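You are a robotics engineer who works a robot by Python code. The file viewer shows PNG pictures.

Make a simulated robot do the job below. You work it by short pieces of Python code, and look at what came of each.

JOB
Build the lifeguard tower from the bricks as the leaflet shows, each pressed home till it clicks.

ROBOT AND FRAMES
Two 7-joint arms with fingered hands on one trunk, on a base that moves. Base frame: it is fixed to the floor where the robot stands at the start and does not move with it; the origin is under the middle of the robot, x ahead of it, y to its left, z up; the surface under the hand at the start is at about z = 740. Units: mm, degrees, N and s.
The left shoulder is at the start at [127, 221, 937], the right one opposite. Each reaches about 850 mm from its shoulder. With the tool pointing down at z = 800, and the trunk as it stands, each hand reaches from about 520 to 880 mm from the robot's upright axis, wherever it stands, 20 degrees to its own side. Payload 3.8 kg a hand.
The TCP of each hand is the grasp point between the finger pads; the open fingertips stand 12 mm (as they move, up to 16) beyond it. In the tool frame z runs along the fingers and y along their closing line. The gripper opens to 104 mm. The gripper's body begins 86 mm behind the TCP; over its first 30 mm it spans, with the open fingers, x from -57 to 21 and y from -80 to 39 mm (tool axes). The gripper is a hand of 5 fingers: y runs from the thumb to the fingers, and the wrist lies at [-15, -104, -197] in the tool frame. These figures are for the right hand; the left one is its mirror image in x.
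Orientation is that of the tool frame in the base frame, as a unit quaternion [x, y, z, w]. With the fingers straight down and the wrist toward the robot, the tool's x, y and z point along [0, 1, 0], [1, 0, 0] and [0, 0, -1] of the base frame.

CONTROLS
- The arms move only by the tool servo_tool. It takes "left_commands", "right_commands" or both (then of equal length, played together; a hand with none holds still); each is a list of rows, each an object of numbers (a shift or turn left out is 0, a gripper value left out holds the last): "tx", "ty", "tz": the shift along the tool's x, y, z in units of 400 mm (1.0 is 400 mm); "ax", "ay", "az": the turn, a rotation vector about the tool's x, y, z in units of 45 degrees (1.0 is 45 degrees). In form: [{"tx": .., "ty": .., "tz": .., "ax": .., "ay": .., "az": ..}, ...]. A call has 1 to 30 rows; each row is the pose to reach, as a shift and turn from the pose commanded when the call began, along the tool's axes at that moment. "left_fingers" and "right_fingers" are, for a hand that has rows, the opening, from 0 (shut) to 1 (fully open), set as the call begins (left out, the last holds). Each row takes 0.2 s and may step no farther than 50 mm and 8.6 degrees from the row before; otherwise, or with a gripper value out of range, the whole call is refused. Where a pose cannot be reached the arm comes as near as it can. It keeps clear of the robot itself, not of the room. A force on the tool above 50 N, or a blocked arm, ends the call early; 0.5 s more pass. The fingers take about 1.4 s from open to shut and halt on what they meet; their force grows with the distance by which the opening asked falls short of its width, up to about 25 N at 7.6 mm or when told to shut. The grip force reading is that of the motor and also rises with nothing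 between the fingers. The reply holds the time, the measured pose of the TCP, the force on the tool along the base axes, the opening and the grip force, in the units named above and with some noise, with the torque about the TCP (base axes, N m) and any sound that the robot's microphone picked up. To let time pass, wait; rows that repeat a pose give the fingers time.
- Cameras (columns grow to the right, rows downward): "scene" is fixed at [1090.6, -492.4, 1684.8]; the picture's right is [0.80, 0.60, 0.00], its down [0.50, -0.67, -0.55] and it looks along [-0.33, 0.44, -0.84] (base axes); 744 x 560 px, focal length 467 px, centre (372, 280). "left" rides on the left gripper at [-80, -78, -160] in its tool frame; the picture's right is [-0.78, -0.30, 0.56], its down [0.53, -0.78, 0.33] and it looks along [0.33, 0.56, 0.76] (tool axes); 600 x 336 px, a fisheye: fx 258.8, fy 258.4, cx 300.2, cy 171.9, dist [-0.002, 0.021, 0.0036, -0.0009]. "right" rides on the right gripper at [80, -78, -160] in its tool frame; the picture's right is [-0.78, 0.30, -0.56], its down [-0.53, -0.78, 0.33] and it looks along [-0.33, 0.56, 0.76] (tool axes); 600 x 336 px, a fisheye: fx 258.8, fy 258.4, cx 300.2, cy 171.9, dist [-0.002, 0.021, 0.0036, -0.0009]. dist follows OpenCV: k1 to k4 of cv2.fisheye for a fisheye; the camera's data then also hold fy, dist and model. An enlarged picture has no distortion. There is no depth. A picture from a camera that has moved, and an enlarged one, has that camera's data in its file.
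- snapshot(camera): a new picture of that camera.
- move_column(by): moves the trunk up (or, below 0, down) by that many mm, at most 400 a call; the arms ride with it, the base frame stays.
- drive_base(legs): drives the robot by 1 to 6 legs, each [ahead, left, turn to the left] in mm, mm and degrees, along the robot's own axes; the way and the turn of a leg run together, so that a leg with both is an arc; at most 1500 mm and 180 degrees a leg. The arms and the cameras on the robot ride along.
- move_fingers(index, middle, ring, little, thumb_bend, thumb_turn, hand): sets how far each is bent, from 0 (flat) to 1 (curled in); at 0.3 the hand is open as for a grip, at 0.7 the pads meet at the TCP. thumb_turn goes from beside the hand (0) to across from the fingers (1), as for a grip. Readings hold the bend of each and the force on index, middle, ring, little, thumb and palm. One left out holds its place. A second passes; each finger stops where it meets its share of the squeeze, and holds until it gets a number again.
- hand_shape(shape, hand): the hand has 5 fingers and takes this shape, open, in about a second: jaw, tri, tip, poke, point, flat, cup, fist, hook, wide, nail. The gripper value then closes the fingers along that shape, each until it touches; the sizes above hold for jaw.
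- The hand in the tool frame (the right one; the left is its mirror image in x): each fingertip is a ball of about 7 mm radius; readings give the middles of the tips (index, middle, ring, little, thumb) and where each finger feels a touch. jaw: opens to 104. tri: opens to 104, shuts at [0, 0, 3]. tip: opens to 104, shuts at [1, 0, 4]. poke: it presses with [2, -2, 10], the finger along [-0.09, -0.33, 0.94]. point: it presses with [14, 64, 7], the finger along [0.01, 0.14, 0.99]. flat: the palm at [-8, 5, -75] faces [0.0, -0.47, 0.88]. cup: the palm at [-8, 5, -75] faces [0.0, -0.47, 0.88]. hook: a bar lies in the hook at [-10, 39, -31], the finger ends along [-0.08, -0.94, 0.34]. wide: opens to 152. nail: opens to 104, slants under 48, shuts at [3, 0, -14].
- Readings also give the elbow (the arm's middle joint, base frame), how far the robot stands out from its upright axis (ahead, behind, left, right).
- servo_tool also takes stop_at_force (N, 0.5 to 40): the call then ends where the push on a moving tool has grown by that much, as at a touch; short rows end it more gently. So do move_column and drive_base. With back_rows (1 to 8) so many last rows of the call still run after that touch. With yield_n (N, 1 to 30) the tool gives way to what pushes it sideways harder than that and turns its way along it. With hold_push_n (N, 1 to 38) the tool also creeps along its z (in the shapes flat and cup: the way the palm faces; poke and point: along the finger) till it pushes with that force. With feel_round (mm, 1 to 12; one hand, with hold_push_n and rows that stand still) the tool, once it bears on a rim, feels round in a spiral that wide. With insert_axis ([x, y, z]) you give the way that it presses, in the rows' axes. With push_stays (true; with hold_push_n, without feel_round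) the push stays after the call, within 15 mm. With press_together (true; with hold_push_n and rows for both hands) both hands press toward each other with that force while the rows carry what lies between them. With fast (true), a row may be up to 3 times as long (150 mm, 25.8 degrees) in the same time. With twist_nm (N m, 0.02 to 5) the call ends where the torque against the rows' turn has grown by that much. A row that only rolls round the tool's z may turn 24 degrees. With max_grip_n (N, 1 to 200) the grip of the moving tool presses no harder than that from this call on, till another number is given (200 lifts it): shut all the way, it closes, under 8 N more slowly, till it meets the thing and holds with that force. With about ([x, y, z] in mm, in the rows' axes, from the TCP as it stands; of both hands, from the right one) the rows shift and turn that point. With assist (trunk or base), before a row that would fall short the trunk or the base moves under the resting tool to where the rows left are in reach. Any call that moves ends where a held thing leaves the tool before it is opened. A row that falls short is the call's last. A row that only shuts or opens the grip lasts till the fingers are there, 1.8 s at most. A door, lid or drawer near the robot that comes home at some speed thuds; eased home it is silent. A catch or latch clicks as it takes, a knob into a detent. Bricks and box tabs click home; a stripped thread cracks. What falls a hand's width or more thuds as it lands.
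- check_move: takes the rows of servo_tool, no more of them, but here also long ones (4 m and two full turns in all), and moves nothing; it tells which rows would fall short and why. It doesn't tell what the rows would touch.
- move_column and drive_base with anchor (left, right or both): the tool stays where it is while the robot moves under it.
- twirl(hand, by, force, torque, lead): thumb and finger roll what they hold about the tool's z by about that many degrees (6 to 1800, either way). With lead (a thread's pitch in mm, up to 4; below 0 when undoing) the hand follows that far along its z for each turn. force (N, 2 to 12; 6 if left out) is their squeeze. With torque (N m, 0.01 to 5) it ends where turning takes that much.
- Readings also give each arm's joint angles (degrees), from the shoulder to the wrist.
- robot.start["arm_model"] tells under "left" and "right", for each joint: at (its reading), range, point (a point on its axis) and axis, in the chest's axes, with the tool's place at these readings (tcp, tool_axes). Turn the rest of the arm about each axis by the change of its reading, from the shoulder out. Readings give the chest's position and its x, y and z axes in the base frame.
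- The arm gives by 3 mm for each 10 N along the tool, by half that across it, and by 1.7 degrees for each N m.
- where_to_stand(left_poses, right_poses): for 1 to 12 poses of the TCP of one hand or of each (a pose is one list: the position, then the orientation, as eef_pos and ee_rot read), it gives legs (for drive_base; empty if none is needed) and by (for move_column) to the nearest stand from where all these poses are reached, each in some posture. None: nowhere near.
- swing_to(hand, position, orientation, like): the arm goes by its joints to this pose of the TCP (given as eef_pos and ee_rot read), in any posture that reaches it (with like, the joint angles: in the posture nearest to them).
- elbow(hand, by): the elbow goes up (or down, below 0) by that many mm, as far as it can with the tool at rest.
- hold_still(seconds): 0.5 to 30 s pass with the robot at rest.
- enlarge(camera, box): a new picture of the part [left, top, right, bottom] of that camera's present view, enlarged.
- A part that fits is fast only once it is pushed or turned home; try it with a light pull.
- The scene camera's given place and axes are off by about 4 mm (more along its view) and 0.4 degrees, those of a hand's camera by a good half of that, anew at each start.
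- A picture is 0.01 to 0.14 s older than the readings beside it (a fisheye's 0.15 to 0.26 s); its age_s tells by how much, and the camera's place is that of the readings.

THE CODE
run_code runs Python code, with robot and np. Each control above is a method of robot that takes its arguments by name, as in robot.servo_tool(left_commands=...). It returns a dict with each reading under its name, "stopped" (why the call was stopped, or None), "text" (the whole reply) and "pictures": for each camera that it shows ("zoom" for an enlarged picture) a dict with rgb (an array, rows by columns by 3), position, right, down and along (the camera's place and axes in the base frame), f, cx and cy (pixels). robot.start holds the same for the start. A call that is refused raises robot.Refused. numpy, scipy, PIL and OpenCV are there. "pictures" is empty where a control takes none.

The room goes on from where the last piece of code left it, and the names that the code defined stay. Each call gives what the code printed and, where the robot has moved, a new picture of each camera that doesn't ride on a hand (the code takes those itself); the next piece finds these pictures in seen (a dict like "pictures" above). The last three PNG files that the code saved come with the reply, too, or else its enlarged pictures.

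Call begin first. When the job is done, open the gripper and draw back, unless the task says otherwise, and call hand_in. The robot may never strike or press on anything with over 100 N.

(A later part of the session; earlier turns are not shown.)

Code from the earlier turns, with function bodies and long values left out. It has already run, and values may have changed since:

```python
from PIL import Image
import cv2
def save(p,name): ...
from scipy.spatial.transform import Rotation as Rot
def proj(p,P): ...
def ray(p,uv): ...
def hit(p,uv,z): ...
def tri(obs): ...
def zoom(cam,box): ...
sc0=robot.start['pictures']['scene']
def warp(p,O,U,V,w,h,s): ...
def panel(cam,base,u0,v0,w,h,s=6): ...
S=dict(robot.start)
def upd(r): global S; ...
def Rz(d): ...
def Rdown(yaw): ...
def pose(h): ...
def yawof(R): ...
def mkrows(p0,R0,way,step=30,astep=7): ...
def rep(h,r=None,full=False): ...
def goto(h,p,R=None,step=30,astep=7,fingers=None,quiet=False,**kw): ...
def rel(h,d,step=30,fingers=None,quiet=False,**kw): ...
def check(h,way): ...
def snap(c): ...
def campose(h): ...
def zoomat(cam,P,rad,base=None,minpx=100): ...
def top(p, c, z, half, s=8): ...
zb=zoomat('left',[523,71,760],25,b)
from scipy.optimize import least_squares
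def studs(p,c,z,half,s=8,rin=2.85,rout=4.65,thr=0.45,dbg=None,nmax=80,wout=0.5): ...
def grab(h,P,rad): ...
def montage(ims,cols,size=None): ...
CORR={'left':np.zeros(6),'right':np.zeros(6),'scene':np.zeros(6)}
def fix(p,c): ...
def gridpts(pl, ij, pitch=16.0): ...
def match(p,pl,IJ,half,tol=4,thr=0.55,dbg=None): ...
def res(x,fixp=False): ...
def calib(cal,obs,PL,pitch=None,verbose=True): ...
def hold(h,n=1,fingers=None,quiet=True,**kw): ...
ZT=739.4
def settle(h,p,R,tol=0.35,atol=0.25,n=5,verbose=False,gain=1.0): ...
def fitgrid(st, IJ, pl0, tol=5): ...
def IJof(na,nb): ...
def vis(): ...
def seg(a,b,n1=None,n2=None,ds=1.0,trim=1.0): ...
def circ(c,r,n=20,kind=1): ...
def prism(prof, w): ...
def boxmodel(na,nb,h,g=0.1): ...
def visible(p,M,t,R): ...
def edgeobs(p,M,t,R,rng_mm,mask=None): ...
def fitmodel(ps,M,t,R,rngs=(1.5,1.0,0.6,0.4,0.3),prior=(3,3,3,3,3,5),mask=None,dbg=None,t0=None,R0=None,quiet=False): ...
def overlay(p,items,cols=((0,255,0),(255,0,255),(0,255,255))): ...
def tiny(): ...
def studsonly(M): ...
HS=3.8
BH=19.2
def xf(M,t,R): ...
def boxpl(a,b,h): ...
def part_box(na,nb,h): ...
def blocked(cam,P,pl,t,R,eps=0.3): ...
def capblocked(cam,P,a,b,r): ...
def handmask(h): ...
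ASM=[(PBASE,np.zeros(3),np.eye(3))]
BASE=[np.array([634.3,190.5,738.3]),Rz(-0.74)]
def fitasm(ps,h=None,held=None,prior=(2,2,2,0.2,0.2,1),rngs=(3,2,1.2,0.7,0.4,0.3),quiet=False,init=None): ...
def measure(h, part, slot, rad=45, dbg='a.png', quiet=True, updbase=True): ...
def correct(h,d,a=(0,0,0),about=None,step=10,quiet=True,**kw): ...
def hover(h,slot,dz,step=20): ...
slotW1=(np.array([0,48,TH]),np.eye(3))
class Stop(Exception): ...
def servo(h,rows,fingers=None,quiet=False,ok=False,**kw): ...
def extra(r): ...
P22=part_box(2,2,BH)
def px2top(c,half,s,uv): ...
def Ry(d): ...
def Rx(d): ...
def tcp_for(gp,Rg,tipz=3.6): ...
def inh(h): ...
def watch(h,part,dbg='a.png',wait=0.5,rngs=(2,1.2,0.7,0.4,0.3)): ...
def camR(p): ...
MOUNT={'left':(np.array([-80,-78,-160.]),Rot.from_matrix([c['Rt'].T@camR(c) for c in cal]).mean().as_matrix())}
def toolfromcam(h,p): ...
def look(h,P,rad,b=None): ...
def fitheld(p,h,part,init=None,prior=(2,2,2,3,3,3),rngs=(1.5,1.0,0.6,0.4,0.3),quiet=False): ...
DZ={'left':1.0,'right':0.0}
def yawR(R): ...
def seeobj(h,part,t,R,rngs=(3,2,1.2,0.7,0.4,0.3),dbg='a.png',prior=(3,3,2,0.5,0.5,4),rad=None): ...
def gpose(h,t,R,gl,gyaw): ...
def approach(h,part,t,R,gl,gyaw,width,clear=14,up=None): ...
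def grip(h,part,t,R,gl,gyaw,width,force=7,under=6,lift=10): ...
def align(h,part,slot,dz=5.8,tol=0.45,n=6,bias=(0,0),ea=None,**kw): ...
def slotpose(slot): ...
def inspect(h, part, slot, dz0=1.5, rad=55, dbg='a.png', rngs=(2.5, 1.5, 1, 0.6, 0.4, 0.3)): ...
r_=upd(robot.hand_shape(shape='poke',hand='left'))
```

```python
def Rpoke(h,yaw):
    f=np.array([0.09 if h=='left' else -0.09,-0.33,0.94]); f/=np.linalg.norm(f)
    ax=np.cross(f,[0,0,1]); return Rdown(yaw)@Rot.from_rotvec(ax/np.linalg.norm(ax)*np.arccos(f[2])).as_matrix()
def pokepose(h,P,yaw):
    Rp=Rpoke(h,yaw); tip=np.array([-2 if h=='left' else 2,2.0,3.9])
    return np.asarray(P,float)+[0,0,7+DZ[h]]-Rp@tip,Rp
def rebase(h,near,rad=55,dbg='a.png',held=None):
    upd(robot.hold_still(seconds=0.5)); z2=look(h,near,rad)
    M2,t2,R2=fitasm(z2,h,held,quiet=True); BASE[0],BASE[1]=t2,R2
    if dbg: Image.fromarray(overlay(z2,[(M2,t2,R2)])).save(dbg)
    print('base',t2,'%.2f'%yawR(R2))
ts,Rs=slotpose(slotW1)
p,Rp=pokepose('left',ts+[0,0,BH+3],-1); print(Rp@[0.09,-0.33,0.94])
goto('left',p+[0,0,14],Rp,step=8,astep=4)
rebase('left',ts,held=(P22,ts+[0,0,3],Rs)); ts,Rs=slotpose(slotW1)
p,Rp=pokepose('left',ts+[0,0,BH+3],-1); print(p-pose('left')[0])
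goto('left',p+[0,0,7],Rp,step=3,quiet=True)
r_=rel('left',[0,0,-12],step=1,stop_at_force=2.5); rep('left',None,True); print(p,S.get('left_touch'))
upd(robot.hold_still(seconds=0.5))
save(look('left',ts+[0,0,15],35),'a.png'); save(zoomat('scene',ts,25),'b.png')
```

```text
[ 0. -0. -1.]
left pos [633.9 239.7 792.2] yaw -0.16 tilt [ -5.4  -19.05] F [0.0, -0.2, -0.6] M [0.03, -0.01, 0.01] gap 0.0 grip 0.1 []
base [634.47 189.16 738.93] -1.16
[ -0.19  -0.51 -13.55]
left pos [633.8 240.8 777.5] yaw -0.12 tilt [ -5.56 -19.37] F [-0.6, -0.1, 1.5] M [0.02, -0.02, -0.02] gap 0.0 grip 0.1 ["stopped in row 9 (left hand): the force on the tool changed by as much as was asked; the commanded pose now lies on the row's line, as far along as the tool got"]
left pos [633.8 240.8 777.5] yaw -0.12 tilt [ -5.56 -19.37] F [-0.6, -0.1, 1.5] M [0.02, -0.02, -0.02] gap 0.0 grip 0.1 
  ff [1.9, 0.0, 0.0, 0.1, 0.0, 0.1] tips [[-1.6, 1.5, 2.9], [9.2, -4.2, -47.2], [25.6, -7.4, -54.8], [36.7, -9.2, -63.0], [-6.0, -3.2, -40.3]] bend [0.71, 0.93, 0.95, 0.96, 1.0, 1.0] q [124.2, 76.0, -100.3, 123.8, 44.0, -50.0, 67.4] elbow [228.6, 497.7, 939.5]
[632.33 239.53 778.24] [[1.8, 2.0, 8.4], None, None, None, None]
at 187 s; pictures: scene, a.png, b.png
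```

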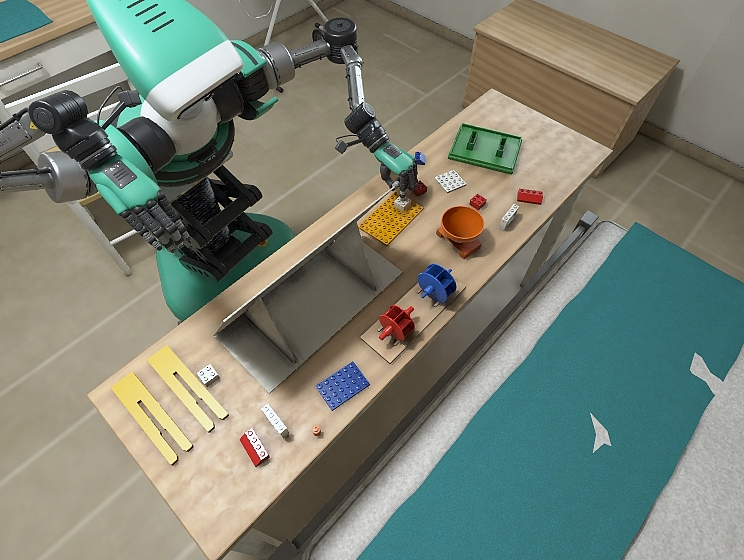

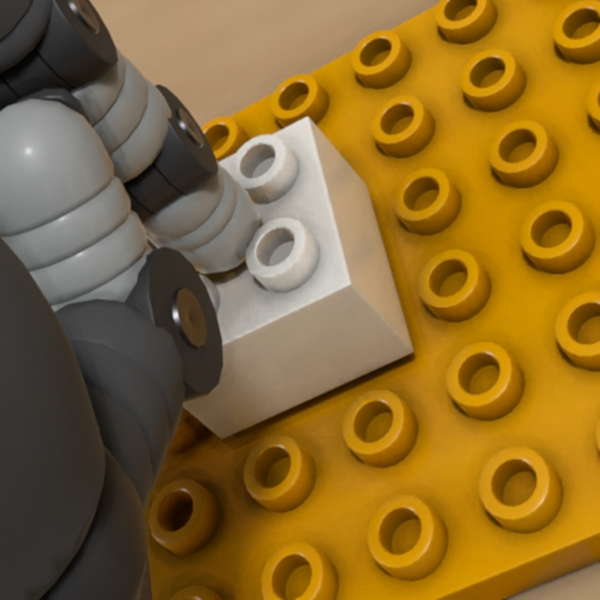

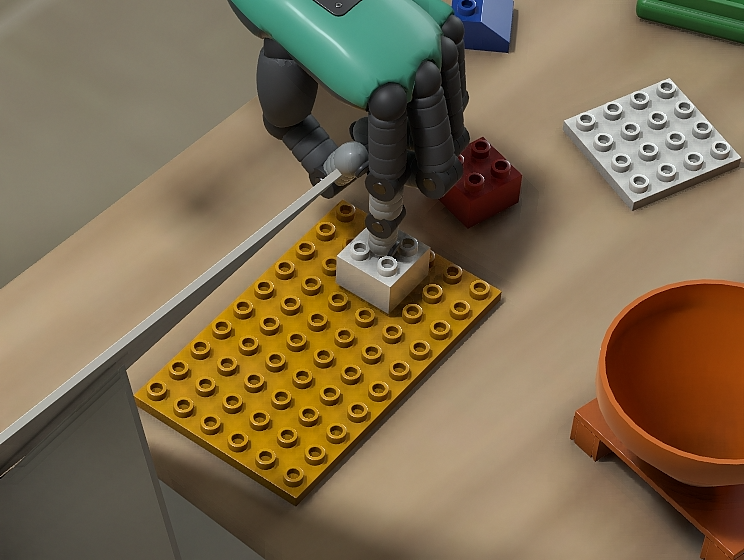

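```python
for F in (12,18,24,30):
    r_=hold('left',8,hold_push_n=F,quiet=False); print(S.get('left_mean force'),S['left_finger forces'],S.get('left_touch'),S['left_fingertips'][0])
    if 'click' in r_['text']: break
    if np.hypot(*S['left_contact_force'][:2])>0.4*F: break
upd(robot.hold_still(seconds=0.5))
save(look('left',ts+[0,0,15],35),'a.png')
```

```text
left pos [635.1 242.7 775. ] yaw -0.03 tilt [ -5.79 -20.12] F [3.9, -0.2, 11.8] M [-0.05, -0.08, 0.0] gap 0.0 grip 0.1 ['heard: click']
[1.99, 0.74, 9.12] [12.3, 0.0, 0.0, 0.2, 0.1, 0.0] [[-1.1, 0.1, 8.8], None, None, None, None] [-3.2, -0.8, 2.1]
at 190 s; pictures: scene, a.png
```

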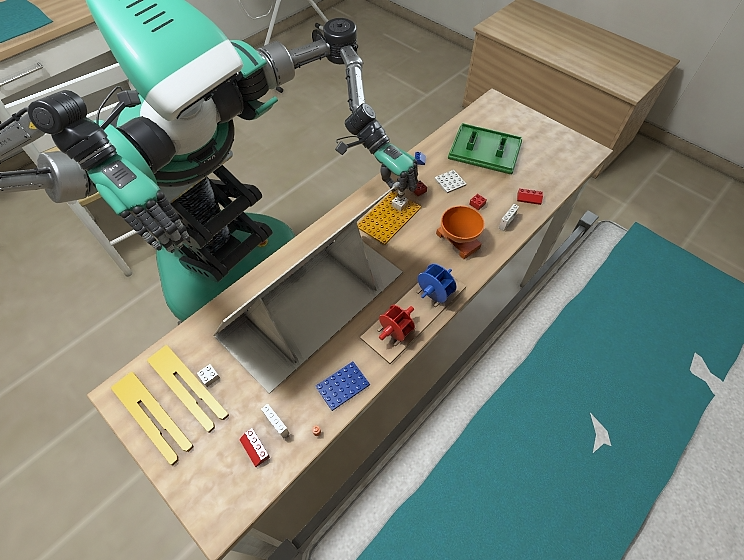

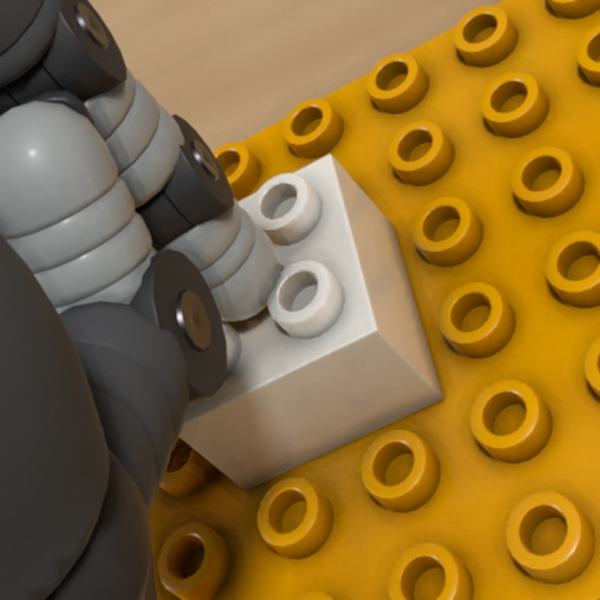

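```python
rel('left',[0,0,8],step=2,quiet=True); rel('left',[0,0,32],step=10,quiet=True)
goto('left',[640,262,815],Rdown(0),astep=5,quiet=True)
upd(robot.hand_shape(shape='tip',hand='left')); hold('left',2,0.6)
upd(robot.hold_still(seconds=0.5))
ts,Rs=slotpose(slotW1)
z2=look('left',ts,55); M2,t2,R2=fitasm(z2,'left',(P22,ts,Rs),rngs=(6,4,3,2,1,.6,.3),prior=(5,5,2,.2,.2,3)); BASE[0],BASE[1]=t2,R2
inspect('left',P22,slotW1,0.5)
```

```text
fit [630.22 190.98 737.95] [-0.61  0.1  -2.96] n 784 inl 0.72
offset [-0.16 -0.1   1.02] angles [ 0.64 -0.14  0.04] base [630.15 190.94 738.27] -2.98
at 198 s; pictures: scene, a.png
```

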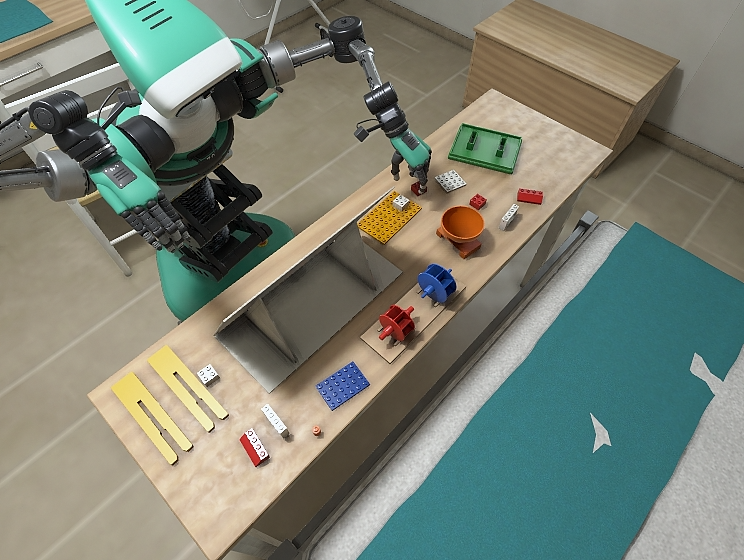

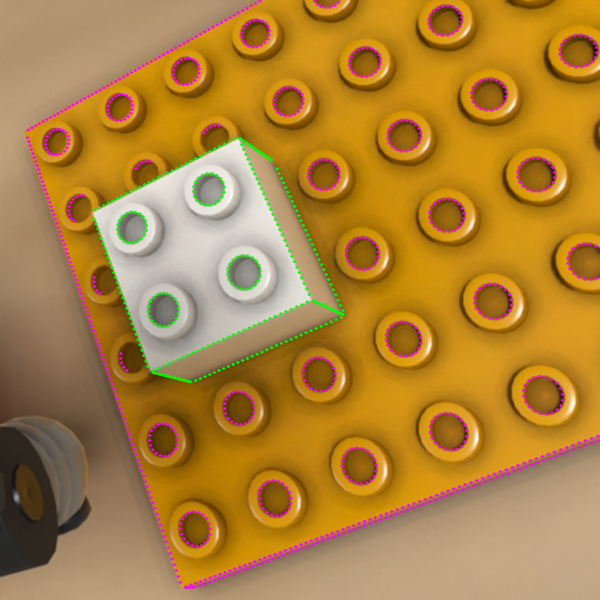

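```python
ts,Rs=slotpose(slotW1)
z1=look('left',ts+[0,0,8],25)
fitmodel(z1,P22['M'],ts,Rs,rngs=(1,0.6,0.4,0.3),prior=(0.01,0.01,2,0.01,0.01,0.01)); print(ts)
zs=zoomat('scene',ts,20); save(z1,'a.png'); Image.fromarray(zs['rgb'][180:380,270:470]).resize((600,600),Image.BICUBIC).save('b.png')
# scene camera calibration on the plate
ASM.append((P22,*slotW1))
M=np.vstack([xf(q['M'],a,b) for q,a,b in ASM])
st=studs(zs,ts[:2]-[0,50],748.5,70,thr=0.6); print(fitgrid(st,IJof(6,10),[BASE[0][0],BASE[0][1],748.5,-3],7),BASE[0])
```

```text
fit [632.66 238.95 744.26] [-0.8   0.13 -2.98] n 317 inl 0.80
[632.66 238.96 744.  ]
(array([632.31, 190.11, 748.5 ,  -2.96]), np.float64(1.0068936825319563), np.float64(0.3065605455849212), np.int64(43)) [630.15 190.94 738.27]
at 198 s; pictures: a.png, b.png
```

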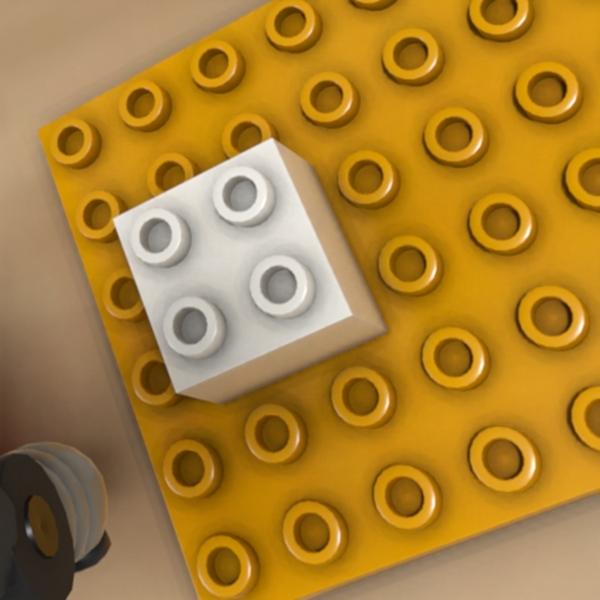

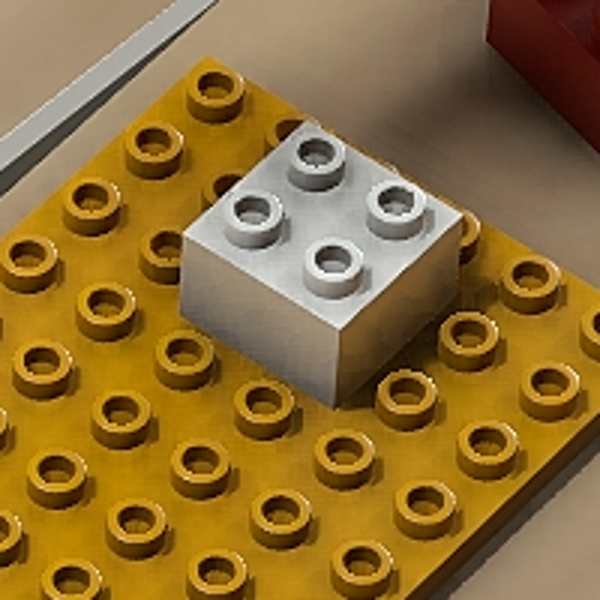

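```python
def fitasm(ps,h=None,held=None,prior=(2,2,2,0.2,0.2,1),rngs=(3,2,1.2,0.7,0.4,0.3),quiet=False,init=None):
    if isinstance(ps,dict): ps=[ps]
    t,R=init if init is not None else BASE
    R=Rz(yawR(R))
    M=np.vstack([xf(q['M'],a,b) for q,a,b in ASM]); P=M[:,:3]@R.T+t; cam=ps[0]['position']; bl=np.zeros(len(P),bool)
    for q,a,b in ASM: bl|=blocked(cam,P,q['pl'],t+R@a,R@b)
    if held is not None: bl|=blocked(cam,P,held[0]['pl'],held[1],held[2],eps=-2.5)
    if h: bl|=handmask(h)(cam,P)
    M=M[~bl]
    t,R=fitmodel(ps,M,t,R,rngs=rngs,prior=prior,quiet=quiet)
    return M,t,R
z2=look('left',ts,55); M2,t2,R2=fitasm(z2,'left'); M2,t2,R2=fitasm(z2,'left',init=(t2,R2),rngs=(1,.6,.3)); BASE[0],BASE[1]=t2,R2
guess=dict(W2=([208,374],761),BP=([343,386],748.5),WinR=([273,417],780),Cyl=([316,430],761),RoofR=([257,445],761),Slope=([420,157],761),R1=([419,186],761),R2=([478,199],761),WP=([450,180],748.5),WinL=([510,212],780),RoofL=([531,193],761))
ims=[]
for n,(uv,z) in guess.items():
    P=hit(sc0,uv,z); zs=zoomat('scene',P,20); st=studs(zs,P[:2],z,60,thr=0.65,rin=2.85)
    st=st[np.linalg.norm(st[:,:2]-P[:2],axis=1)<(58 if n=='BP' else 42)]
    print(n,P,len(st),st[:,:2].mean(0) if len(st) else '')
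    im=top(zs,P[:2],z,62,2.5).copy(); cv2.putText(im,n+' %d %d'%tuple(P[:2]),(3,15),0,0.5,(0,0,255),1); ims.append(im)
Image.fromarray(montage(ims,4)).save('a.png')
print('floor',hit(sc0,[[128,273],[68,200],[356,47],[290,22],[178,320],[293,235],[462,108],[598,175],[530,288]],0))
```

```text
fit [630.19 191.05 738.3 ] [-0.11  0.03 -2.9 ] n 1163 inl 0.79
  fit [630.18 191.05 738.32] [-0.1   0.04 -2.9 ] n 1149 inl 0.79
W2 [ 592.68 -402.81  761.  ] 4 [ 588.74 -403.1 ]
BP [ 830.92 -249.54  748.5 ] 24 [ 827.96 -247.07]
WinR [ 770.65 -388.6   780.  ] 4 [ 772.13 -389.19]
Cyl [ 848.75 -354.25  761.  ] 2 [ 852.78 -352.08]
RoofR [ 776.98 -444.24  761.  ] 7 [ 785.8  -447.69]
Slope [579.73 411.   761.  ] 8 [594.91 414.84]
R1 [641.49 314.07 761.  ] 1 [629.8  313.53]
R2 [794.1  369.39 761.  ] 4 [794.96 372.67]
WP [691.58 396.44 748.5 ] 16 [692.31 399.27]
WinL [888.37 361.87 780.  ] 4 [889.5  364.72]
RoofL [897.19 474.77 761.  ] 4 [894.54 482.95]
floor [[ -448.41  -222.35     0.  ]
 [-1038.76  -130.36     0.  ]
 [ -740.47  1758.11     0.  ]
 [-1284.29  1725.49     0.  ]
 [  -92.03  -244.05     0.  ]
 [  -17.71   368.92     0.  ]
 [  124.22  1635.76     0.  ]
 [  952.26  1589.64     0.  ]
 [  985.67   765.12     0.  ]]
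at 198 s; pictures: a.png
```

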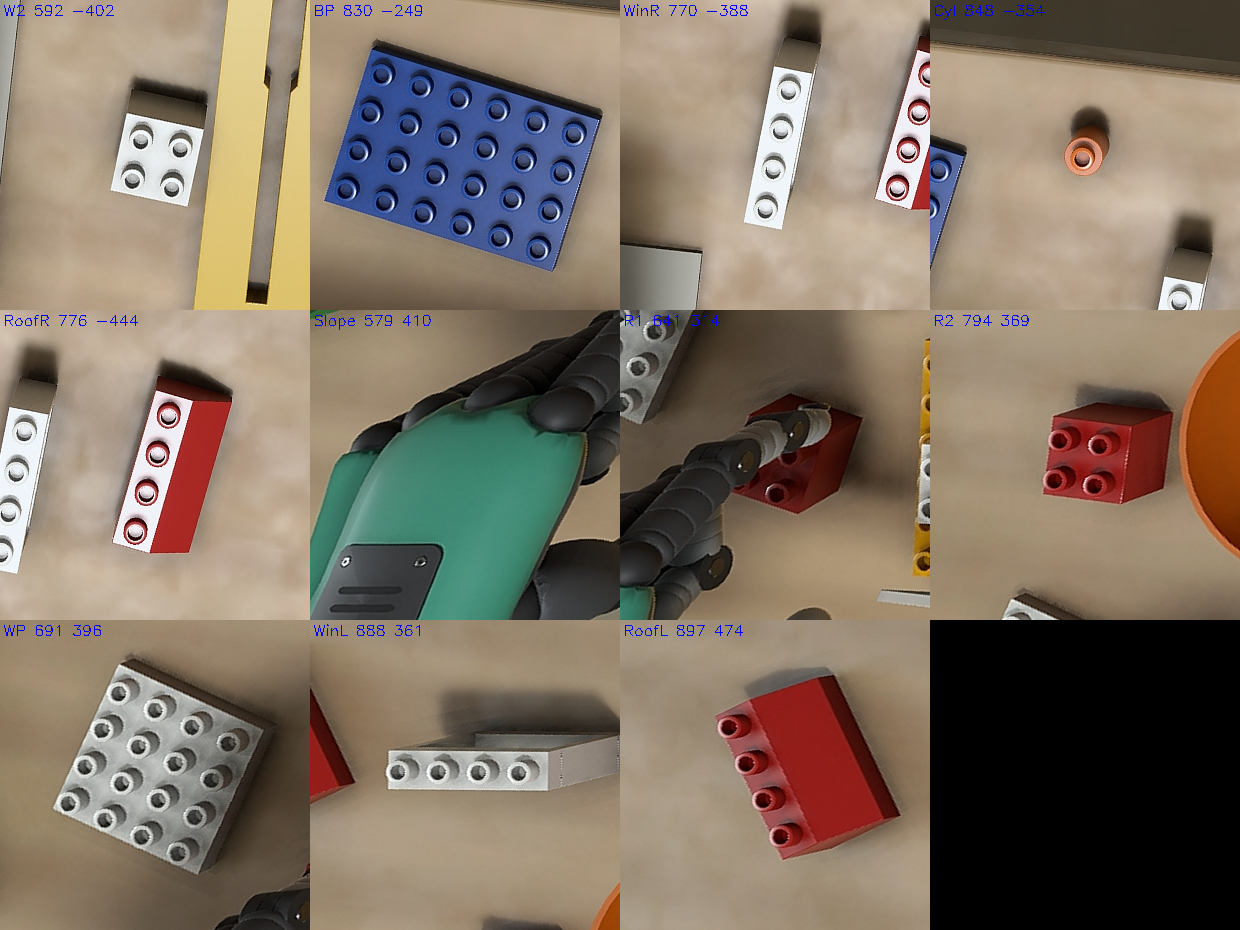

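```python
goto('left',[560,400,900],Rdown(0),step=30,quiet=True); goto('left',[480,500,950],Rdown(20),step=30)
check('right',[([500,-400,950],Rdown(-5)),([588,-403,820],Rdown(-7)),([588,-403,756],Rdown(-7))])
check('right',[([500,-200,900],Rdown(0)),([510,100,830],Rdown(0)),([630,190,830],Rdown(-3)),([630,175,762],Rdown(-3)),([630,220,830],Rdown(40))])
def Q(R): return [float(v) for v in Rot.from_matrix(R).as_quat()]
def ps_(p,R): return [float(v) for v in p]+Q(R)
for n,pp in dict(build=[ps_([630,175,762],Rdown(-3)),ps_([630,240,860],Rdown(-3))],bp=[ps_([828,-247,750],Rdown(-17))],bp2=[ps_([828,-247,750],Rdown(73))],cyl=[ps_([848,-352,755],Rdown(30))],win=[ps_([772,-389,775],Rdown(-11))],win2=[ps_([772,-389,775],Rdown(79))]).items():
    print(n,robot.where_to_stand(right_poses=pp)['text'])
```

```text
left pos [478.8 500.1 952. ] yaw 20.20 tilt [0.13 0.19] F [-0.5, -0.9, 0.3] M [-0.01, 0.01, -0.01] gap 63.5 grip 0.0 []
every row is in reach
right fingertips at the last pose, as now bent (base frame): [[646.0, -405.0, 754.0], [645.0, -422.0, 753.0], [643.0, -439.0, 757.0], [639.0, -453.0, 776.0], [529.0, -396.0, 755.0]]
right hand would fall short: row 2, 3, 4, 5 (row 2: joint 2 at its end (1 is at the shoulder); short by 119.0 mm and 0.0 degrees; another posture of the arm reaches the last pose; with assist the robot looks for a place from which the rows are in reach)
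right fingertips at the last pose, as now bent (base frame): [[672.0, 261.0, 828.0], [684.0, 249.0, 827.0], [695.0, 236.0, 831.0], [703.0, 223.0, 850.0], [586.0, 182.0, 829.0]]
build legs: [[150.0, 75.0, 0.0]]
by: 0.0
bp legs: [[150.0, 0.0, 0.0]]
by: 0.0
bp2 legs: [[225.0, 0.0, 0.0]]
by: 0.0
cyl legs: [[150.0, -75.0, 0.0]]
by: 0.0
win legs: [[75.0, 0.0, 0.0]]
by: 0.0
win2 legs: [[225.0, 0.0, 0.0]]
by: 0.0
at 201 s; pictures: scene
```

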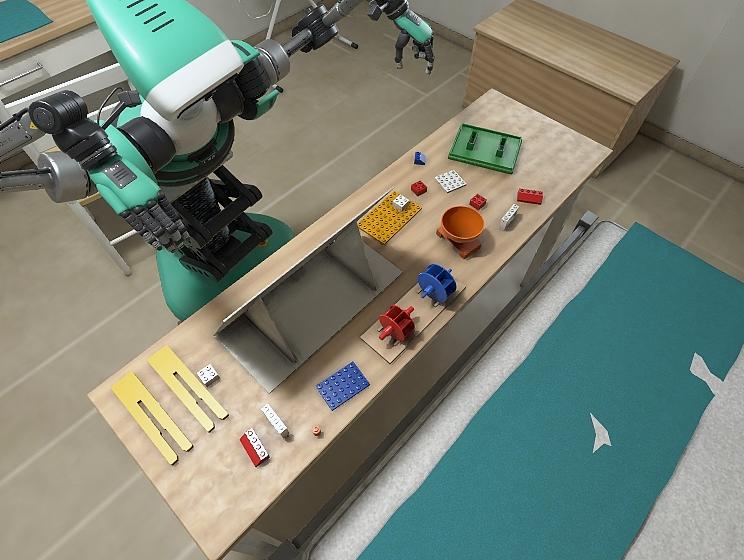

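```python
check('left',[([480,450,950],Rdown(-50)),([480,400,950],Rdown(-120))])
goto('left',[480,450,950],Rdown(-50),quiet=True); goto('left',[480,400,950],Rdown(-120)); upd(robot.hold_still(seconds=0.5))
b=snap('left'); bb=fix(b,CORR['left'])
im=warp(bb,np.array([600,100,1100.]),np.array([-1,0,0.]),np.array([0,0,-1.]),900,1100,0.8).copy()
for x_ in range(-300,601,100): cv2.line(im,(int((600-x_)*.8),0),(int((600-x_)*.8),880),(255,255,0),1); cv2.putText(im,str(x_),(int((600-x_)*.8),12),0,0.45,(255,0,0),1)
for z_ in range(0,1101,100): cv2.putText(im,str(z_),(0,int((1100-z_)*.8)),0,0.45,(255,0,0),1)
Image.fromarray(im).save('a.png'); print(bb['position'])
save(zoom('scene',[130,130,330,330]),'b.png')
```

```text
every row is in reach
left fingertips at the last pose, as now bent (base frame): [[462.0, 368.0, 945.0], [492.0, 399.0, 996.0], [507.0, 394.0, 1004.0], [517.0, 389.0, 1010.0], [501.0, 434.0, 946.0]]
left pos [481.4 408.6 949. ] yaw -106.68 tilt [-0.16 -0.32] F [0.8, 0.0, 1.4] M [0.03, -0.01, -0.02] gap 63.5 grip 0.1 ['left hand out of reach, approached as far as the arm can: row 9 (row 9: joint 1, 6 at its end (1 is at the shoulder); short by 4.0 mm and 6.0 degrees)']
[ 423.64  506.4  1110.3 ]
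at 206 s; pictures: scene, a.png, b.png
```

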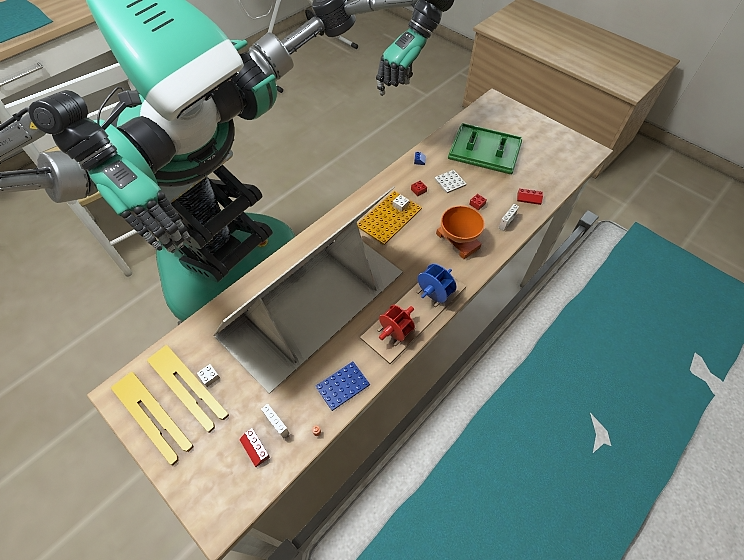

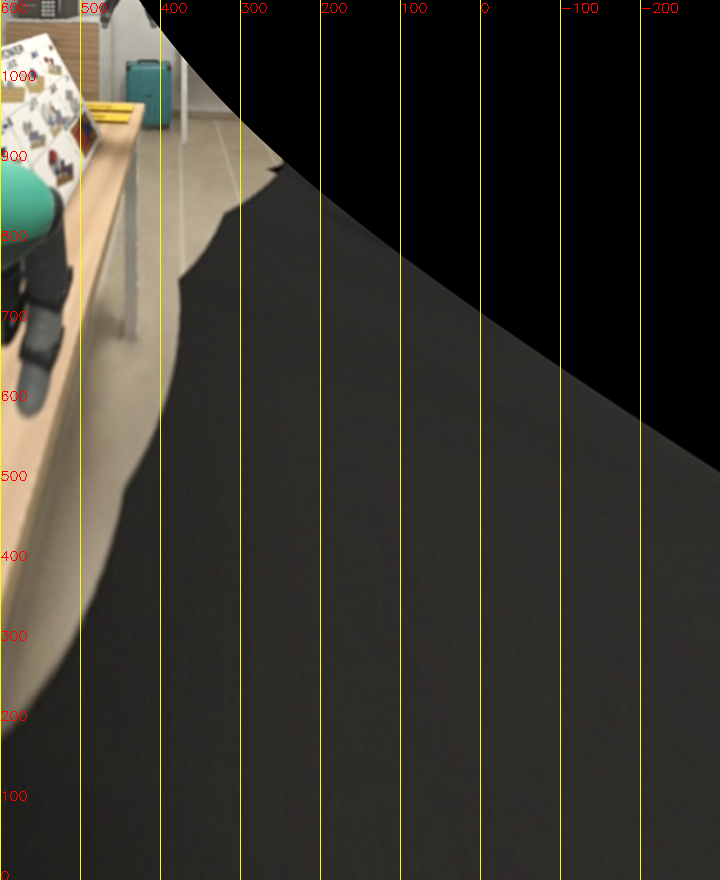

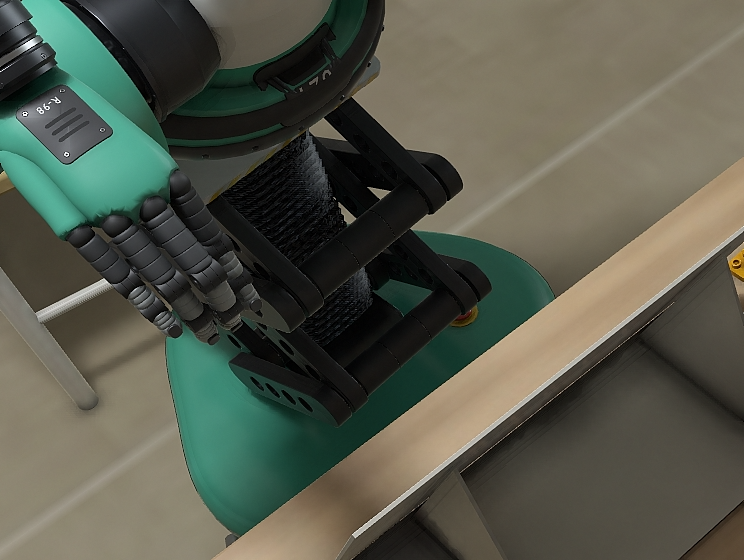

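```python
zz=zoom('scene',[130,130,330,330])
goto('left',[480,450,950],Rdown(-50),quiet=True); goto('left',[480,480,950],Rdown(10))
def sym(p,uvR,uvL):
    s=least_squares(lambda x:np.r_[proj(p,[x[0],-x[1],x[2]])-uvR,proj(p,[x[0],x[1],x[2]])-uvL],[200,100,500]); return s.x,s.cost
print(sym(zz,[298,327],[462,186]),sym(zz,[345,422],[490,288]))
print(hit(zz,[[555,295],[530,262],[230,530],[190,480]],200))
print(hit(zb,[[330,335],[450,305],[595,295],[292,375]],200),hit(zb,[[290,305]],80))
print(S['stands out'],S['chest position'],S['trunk travel left (down, up)'])
tiny()
```

```text
left pos [479.  478.2 951.4] yaw 9.98 tilt [ 0.35 -0.29] F [0.2, -0.3, 0.0] M [-0.03, -0.02, -0.02] gap 63.5 grip 0.1 []
(array([188.04, 123.86, 589.43]), np.float64(2.6763396315845074)) (array([187.07, 123.65, 405.89]), np.float64(2.638197041173789))
[[ 122.76  271.08  200.  ]
 [  51.3   295.06  200.  ]
 [  49.78 -268.79  200.  ]
 [ -50.99 -251.19  200.  ]]
[[ 208.91  146.65  200.  ]
 [ 224.19    3.29  200.  ]
 [ 219.57 -118.43  200.  ]
 [ 175.24  220.67  200.  ]] [[196.21 177.02  80.  ]]
[536.0, 317.0, 571.0, 555.0] [92.7, 0.5, 948.8] [-43.0, 414.0]
at 211 s; pictures: scene, t.png
```

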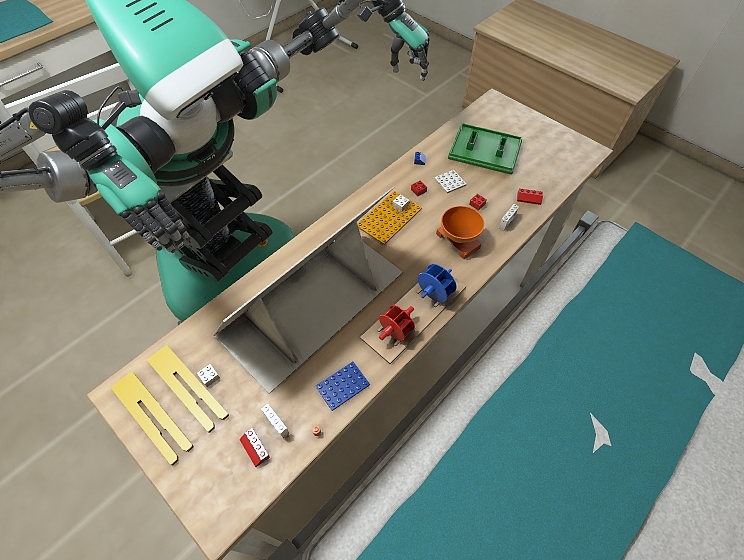

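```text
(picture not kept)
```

```python
upd(robot.hand_shape(shape='tip',hand='right'))
tW=np.array([586.7,-402.2,738.3]); RW=Rz(-10.9)
check('right',[([520,-420,950],Rdown(-11)),([587,-420,810],Rdown(-11)),([587,-420,810],Rdown(30)),([587,-420,810],Rdown(70))])
goto('right',[520,-420,950],Rdown(-11),fingers=0.5,quiet=True)
views=[]
for P,yw in [([587,-415,810],-11),([587,-420,810],25),([587,-420,810],60),([587,-410,795],40),([587,-405,795],-11)]:
    goto('right',P,Rdown(yw),astep=6); t,R=seeobj('right',P22,tW,RW,rngs=(5,3,2,1.2,.7,.4,.3),prior=(5,5,4,.5,.5,3)); views.append((t,R,pose('right')))
```

```text
every row is in reach
right fingertips at the last pose, as now bent (base frame): [[607.0, -366.0, 809.0], [594.0, -427.0, 855.0], [608.0, -437.0, 863.0], [618.0, -440.0, 868.0], [566.0, -477.0, 809.0]]
right pos [ 585.3 -414.1  810.3] yaw -11.12 tilt [-0.23  0.1 ] F [-0.6, 0.4, 1.2] M [0.02, 0.01, -0.02] gap 51.6 grip 0.1 []
  fit [ 589.47 -400.27  738.84] [ -0.89  -0.02 -11.92] n 190 inl 0.69
right pos [ 589.2 -421.5  808.9] yaw 25.42 tilt [0.09 0.35] F [0.2, 0.0, 0.0] M [-0.04, 0.03, -0.01] gap 51.6 grip 0.0 []
  fit [ 578.43 -398.31  759.23] [-0.1  -0.15 -5.87] n 112 inl 0.49
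right pos [ 588.  -419.   810.3] yaw 59.73 tilt [-0.03 -0.11] F [0.6, -1.4, -1.2] M [0.0, -0.01, 0.0] gap 51.6 grip 0.0 []
  fit [ 588.34 -400.02  732.39] [ 0.05  0.04 -6.22] n 90 inl 0.56
right pos [ 587.9 -411.   795. ] yaw 39.95 tilt [-0.1   0.05] F [-0.1, -0.2, -0.5] M [0.01, 0.0, 0.04] gap 51.6 grip 0.1 []
  fit [ 583.89 -399.51  740.89] [-0.24 -0.   -4.85] n 111 inl 0.59
right pos [ 587.5 -405.6  795.8] yaw -11.03 tilt [-0.41 -0.04] F [-0.5, 0.0, 0.2] M [-0.01, -0.03, -0.01] gap 51.6 grip 0.0 []
  fit [ 592.13 -409.19  720.01] [  0.05   0.02 -11.47] n 164 inl 0.51
at 224 s; pictures: scene, a.png
```

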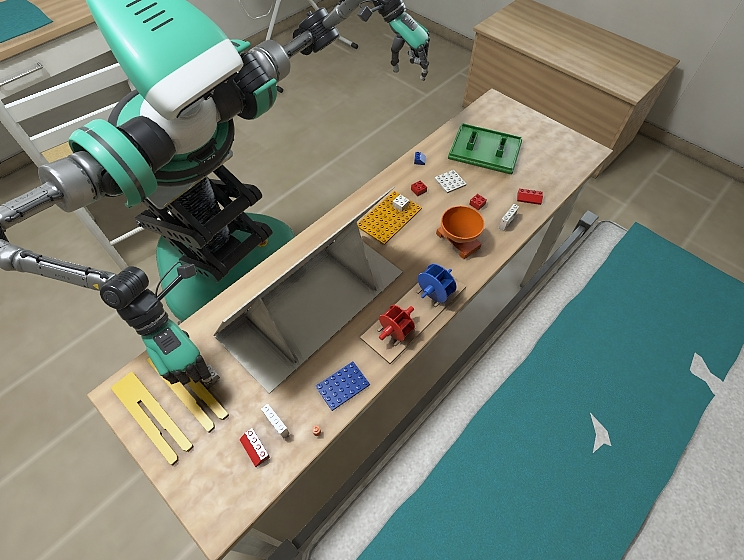

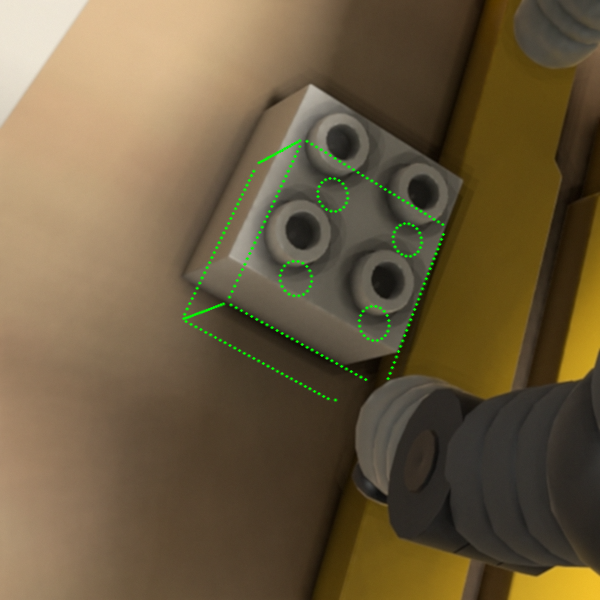

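```python
def coarse(z,SP,t,R,maxd=12,dyaw=8,verbose=False):
    # SP: stud-top points in the part frame (n,3); may have several levels
    W=SP@R.T+t; dets=[]
    for lev in np.unique(np.round(SP[:,2],1)):
        k=np.abs(SP[:,2]-lev)<0.2; c=(W[k,:2].min(0)+W[k,:2].max(0))/2; hf=(W[k,:2].max(0)-W[k,:2].min(0))/2+maxd+8
        st=studs(z,c,t[2]+lev,(float(np.ceil(hf[0])),float(np.ceil(hf[1]))),s=6,thr=0.5); st=st[st[:,3]>0.3]
        if len(st): dets.append((k,st))
    best=(-1,None)
    for dy in np.arange(-dyaw,dyaw+.1,1.):
        Wy=(SP@(Rz(dy)@R).T+t)[:,:2]
        cands=np.vstack([(st[:,None,:2]-Wy[k][None]).reshape(-1,2) for k,st in dets]); cands=cands[np.linalg.norm(cands,axis=1)<maxd]
        for d in cands:
            s=-0.01*abs(dy)-0.01*np.linalg.norm(d)
            for k,st in dets:
                D=np.linalg.norm(st[:,None,:2]-(Wy[k]+d)[None],axis=2).min(1); s+=(st[:,3]*np.exp(-D**2/2/0.9**2)).sum()
            if s>best[0]: best=(s,d,dy)
    if best[1] is None: print('  coarse: nothing'); return t,R
    s,d,dy=best; R=Rz(dy)@R; t=t+np.r_[d,0]; Wy=(SP@R.T+t)[:,:2]; E=[]
    for k,st in dets:
        D=st[:,None,:2]-Wy[k][None]; n=np.linalg.norm(D,axis=2); j=n.argmin(1); ok=n.min(1)<2; E+=list(D[np.arange(len(st)),j][ok])
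    t=t+np.r_[np.mean(E,0),0]
    if verbose: print('  coarse',t,yawR(R),len(E),s)
    return t,R
def SPof(part): return part['SP'] if 'SP' in part else np.c_[part['IJ']*16,np.full(len(part['IJ']),part['h']+HS)]
def seeobj(h,part,t,R,rngs=(1.5,1.0,0.6,0.4,0.3),dbg='a.png',prior=(2,2,1.2,0.3,0.3,2),rad=None,maxd=10,dyaw=5,z0=None):
    upd(robot.hold_still(seconds=0.5))
    z=look(h,t+[0,0,part['h']/2],rad or max(30,np.abs(part['M'][:,:2]).max()*1.35)); R=Rz(yawR(R))
    t=np.array([t[0],t[1],ZT-DZ[h] if z0 is None else z0])
    t,R=coarse(z,SPof(part),t,R,maxd,dyaw)
    M=part['M']; M=M[~handmask(h)(z['position'],M[:,:3]@R.T+t)]
    t,R=fitmodel(z,M,t,R,rngs=rngs,prior=prior)
    if dbg: Image.fromarray(overlay(z,[(M,t,R)])).save(dbg)
    globals()['LAST']=z
    return t,Rz(yawR(R))
views=[]
for P,yw in [([587,-405,795],-11),([587,-420,810],25),([587,-420,810],60),([587,-410,795],45),([587,-410,795],20),([587,-415,810],-20),([587,-405,795],-11)]:
    goto('right',P,Rdown(yw),astep=6,quiet=True); t,R=seeobj('right',P22,tW,RW,maxd=14); views.append((t,R,LAST))
A=np.vstack([np.c_[np.eye(2),-v[2]['Rt'][:2,:2]] for v in views]); y=np.concatenate([hit(v[2],proj(v[2],v[0]+[0,0,15]),738.4+15)[:2] for v in views])
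s=np.linalg.lstsq(A,y,rcond=None)[0]; print(s,(A@s-y).reshape(-1,2))
```

```text
fit [ 594.92 -401.34  737.63] [ -0.08  -0.03 -11.66] n 316 inl 0.78
  fit [ 594.49 -398.5   739.34] [  0.04   0.01 -11.66] n 268 inl 0.91
  fit [ 594.23 -393.48  739.27] [  0.28   0.08 -11.55] n 315 inl 0.86
  fit [ 594.83 -394.18  738.89] [  0.26   0.05 -11.45] n 317 inl 0.72
  fit [ 594.49 -398.53  739.09] [  0.04   0.18 -11.57] n 268 inl 0.94
  fit [ 594.63 -401.61  739.04] [ -0.01  -0.14 -11.57] n 316 inl 0.82
  fit [ 594.83 -400.32  738.73] [ -0.05   0.   -11.54] n 317 inl 0.79
[ 589.33 -397.75    2.23   -5.89] [[ 0.05 -0.04]
 [ 0.65  1.3 ]
 [-0.48 -0.49]
 [-0.04 -1.03]
 [ 0.79  0.84]
 [-0.71 -0.  ]
 [-0.26 -0.58]]
at 237 s; pictures: scene, a.png
```

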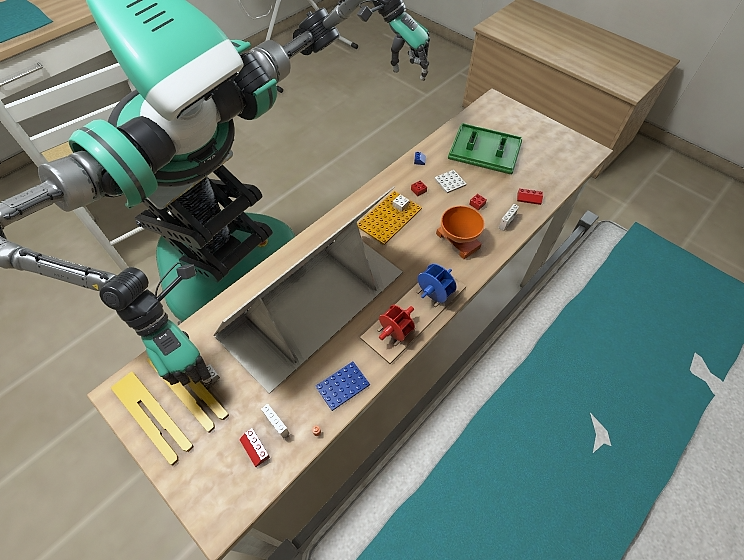

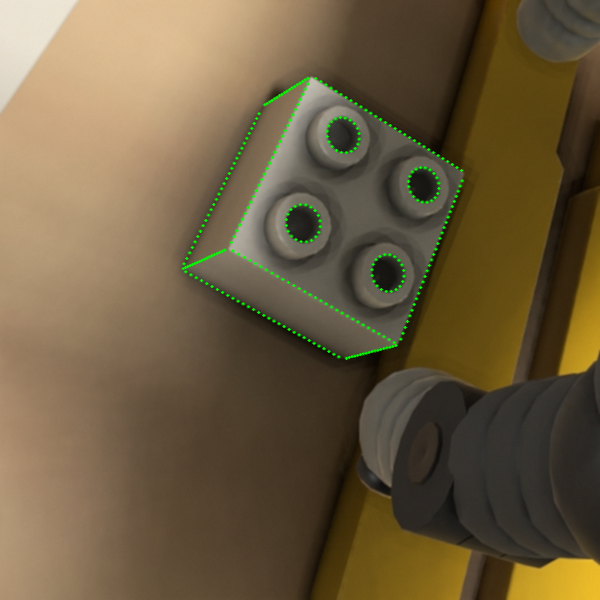

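```python
CORR['right']=np.r_[MOUNT['right'][1].T@np.array([2.2,-5.7,0]),0,0,0]
def tipview(h,name=None):
    upd(robot.hold_still(seconds=0.5)); z=look(h,pose(h)[0],40); im=z['rgb'].copy()
    for f in (0,4):
        P=z['tcp']+z['Rt']@np.array(S[h+'_fingertips'][f]); u=proj(z,P); r=z['f']*7.0/((P-z['position'])@z['along'])
        cv2.circle(im,(int(u[0]),int(u[1])),int(r),(0,255,0),1,cv2.LINE_AA); cv2.circle(im,(int(u[0]),int(u[1])),2,(0,255,0),-1)
    return im
hold('left',2,0.5)
Image.fromarray(np.hstack([tipview('left'),tipview('right')[:,::-1]])).save('a.png'); print(S['left_fingertips'],S['right_fingertips'])
```

```text
[[-0.9, 33.3, 3.4], [9.2, -4.2, -47.2], [25.7, -7.3, -56.0], [36.0, -7.6, -61.5], [0.2, -33.3, 3.4]] [[0.5, 33.4, 4.1], [-8.5, -3.9, -47.8], [-24.7, -7.7, -54.4], [-37.2, -9.2, -61.7], [0.7, -33.7, 2.5]]
at 239 s; pictures: scene, a.png
```

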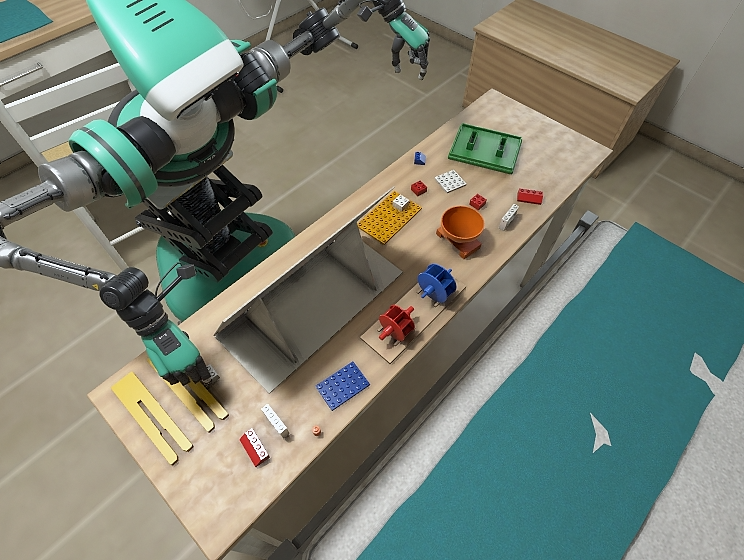

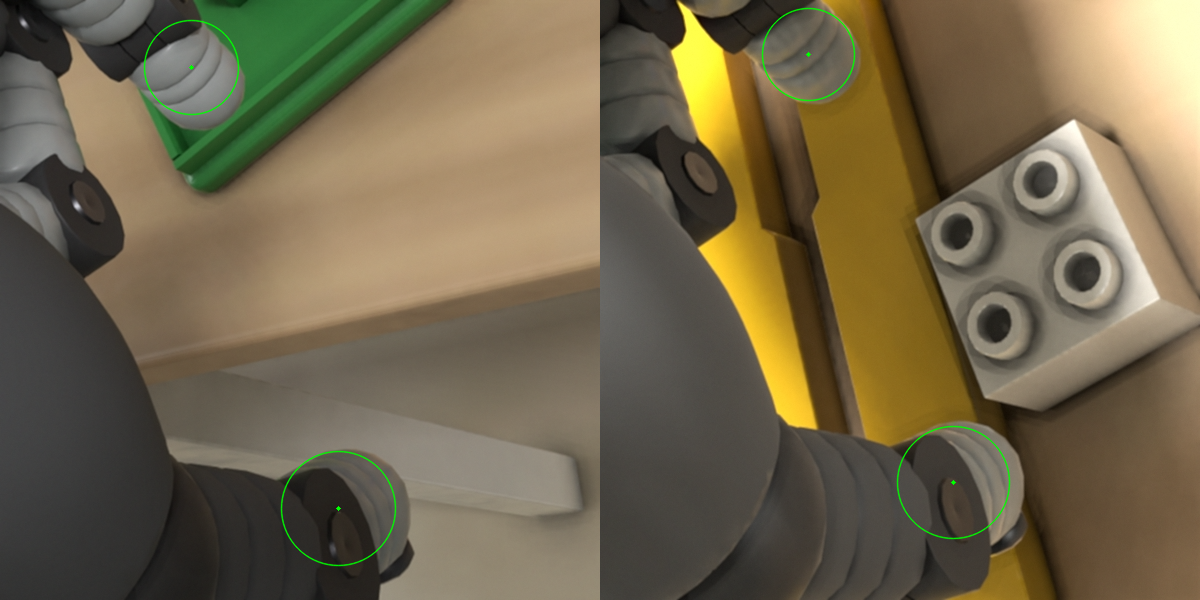

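```python
DZ['right']=0.7
t,R=seeobj('right',P22,np.array([589.3,-397.7,738.7]),Rz(-11.6))
t,R=approach('right',P22,t,R,[0,0,13.5],0,31.6)
t,R=grip('right',P22,t,R,[0,0,13.5],0,31.6,force=7,under=9)
```

```text
fit [ 589.63 -397.15  738.65] [ -0.06  -0.   -11.49] n 316 inl 0.84
  fit [ 590.77 -398.23  737.64] [  0.15   0.02 -11.59] n 277 inl 0.93
  fit [ 591.17 -398.18  738.75] [  0.2   -0.12 -11.41] n 266 inl 0.91
err [-0.88  0.43 -0.56] 0.5014022707802717
right pos [ 591.6 -398.   757.1] yaw -11.45 tilt [ 0.4  -0.12] F [-0.6, 0.2, 0.9] M [0.02, 0.01, -0.01] gap 31.4 grip 7.3 []
[[1.0, 15.5, 2.8], None, None, None, [-0.1, -15.1, 1.4]]
inhand [-0.35  0.27 17.66] [ 0.17  0.47 -0.3 ] world [ 589.71 -398.84  737.43] [  0.29   0.19 -11.08] gap 31.4 ff [5.4, 0.1, 0.1, 0.0, 5.4, 0.1]
inhand [-0.11 -0.   17.26] [ 0.4   0.54 -0.12] world [ 589.86 -397.32  748.11] [  0.32   0.41 -11.29] gap 31.4 ff [5.4, 0.0, 0.0, 0.0, 5.4, 0.0]
at 248 s; pictures: scene, a.png
```

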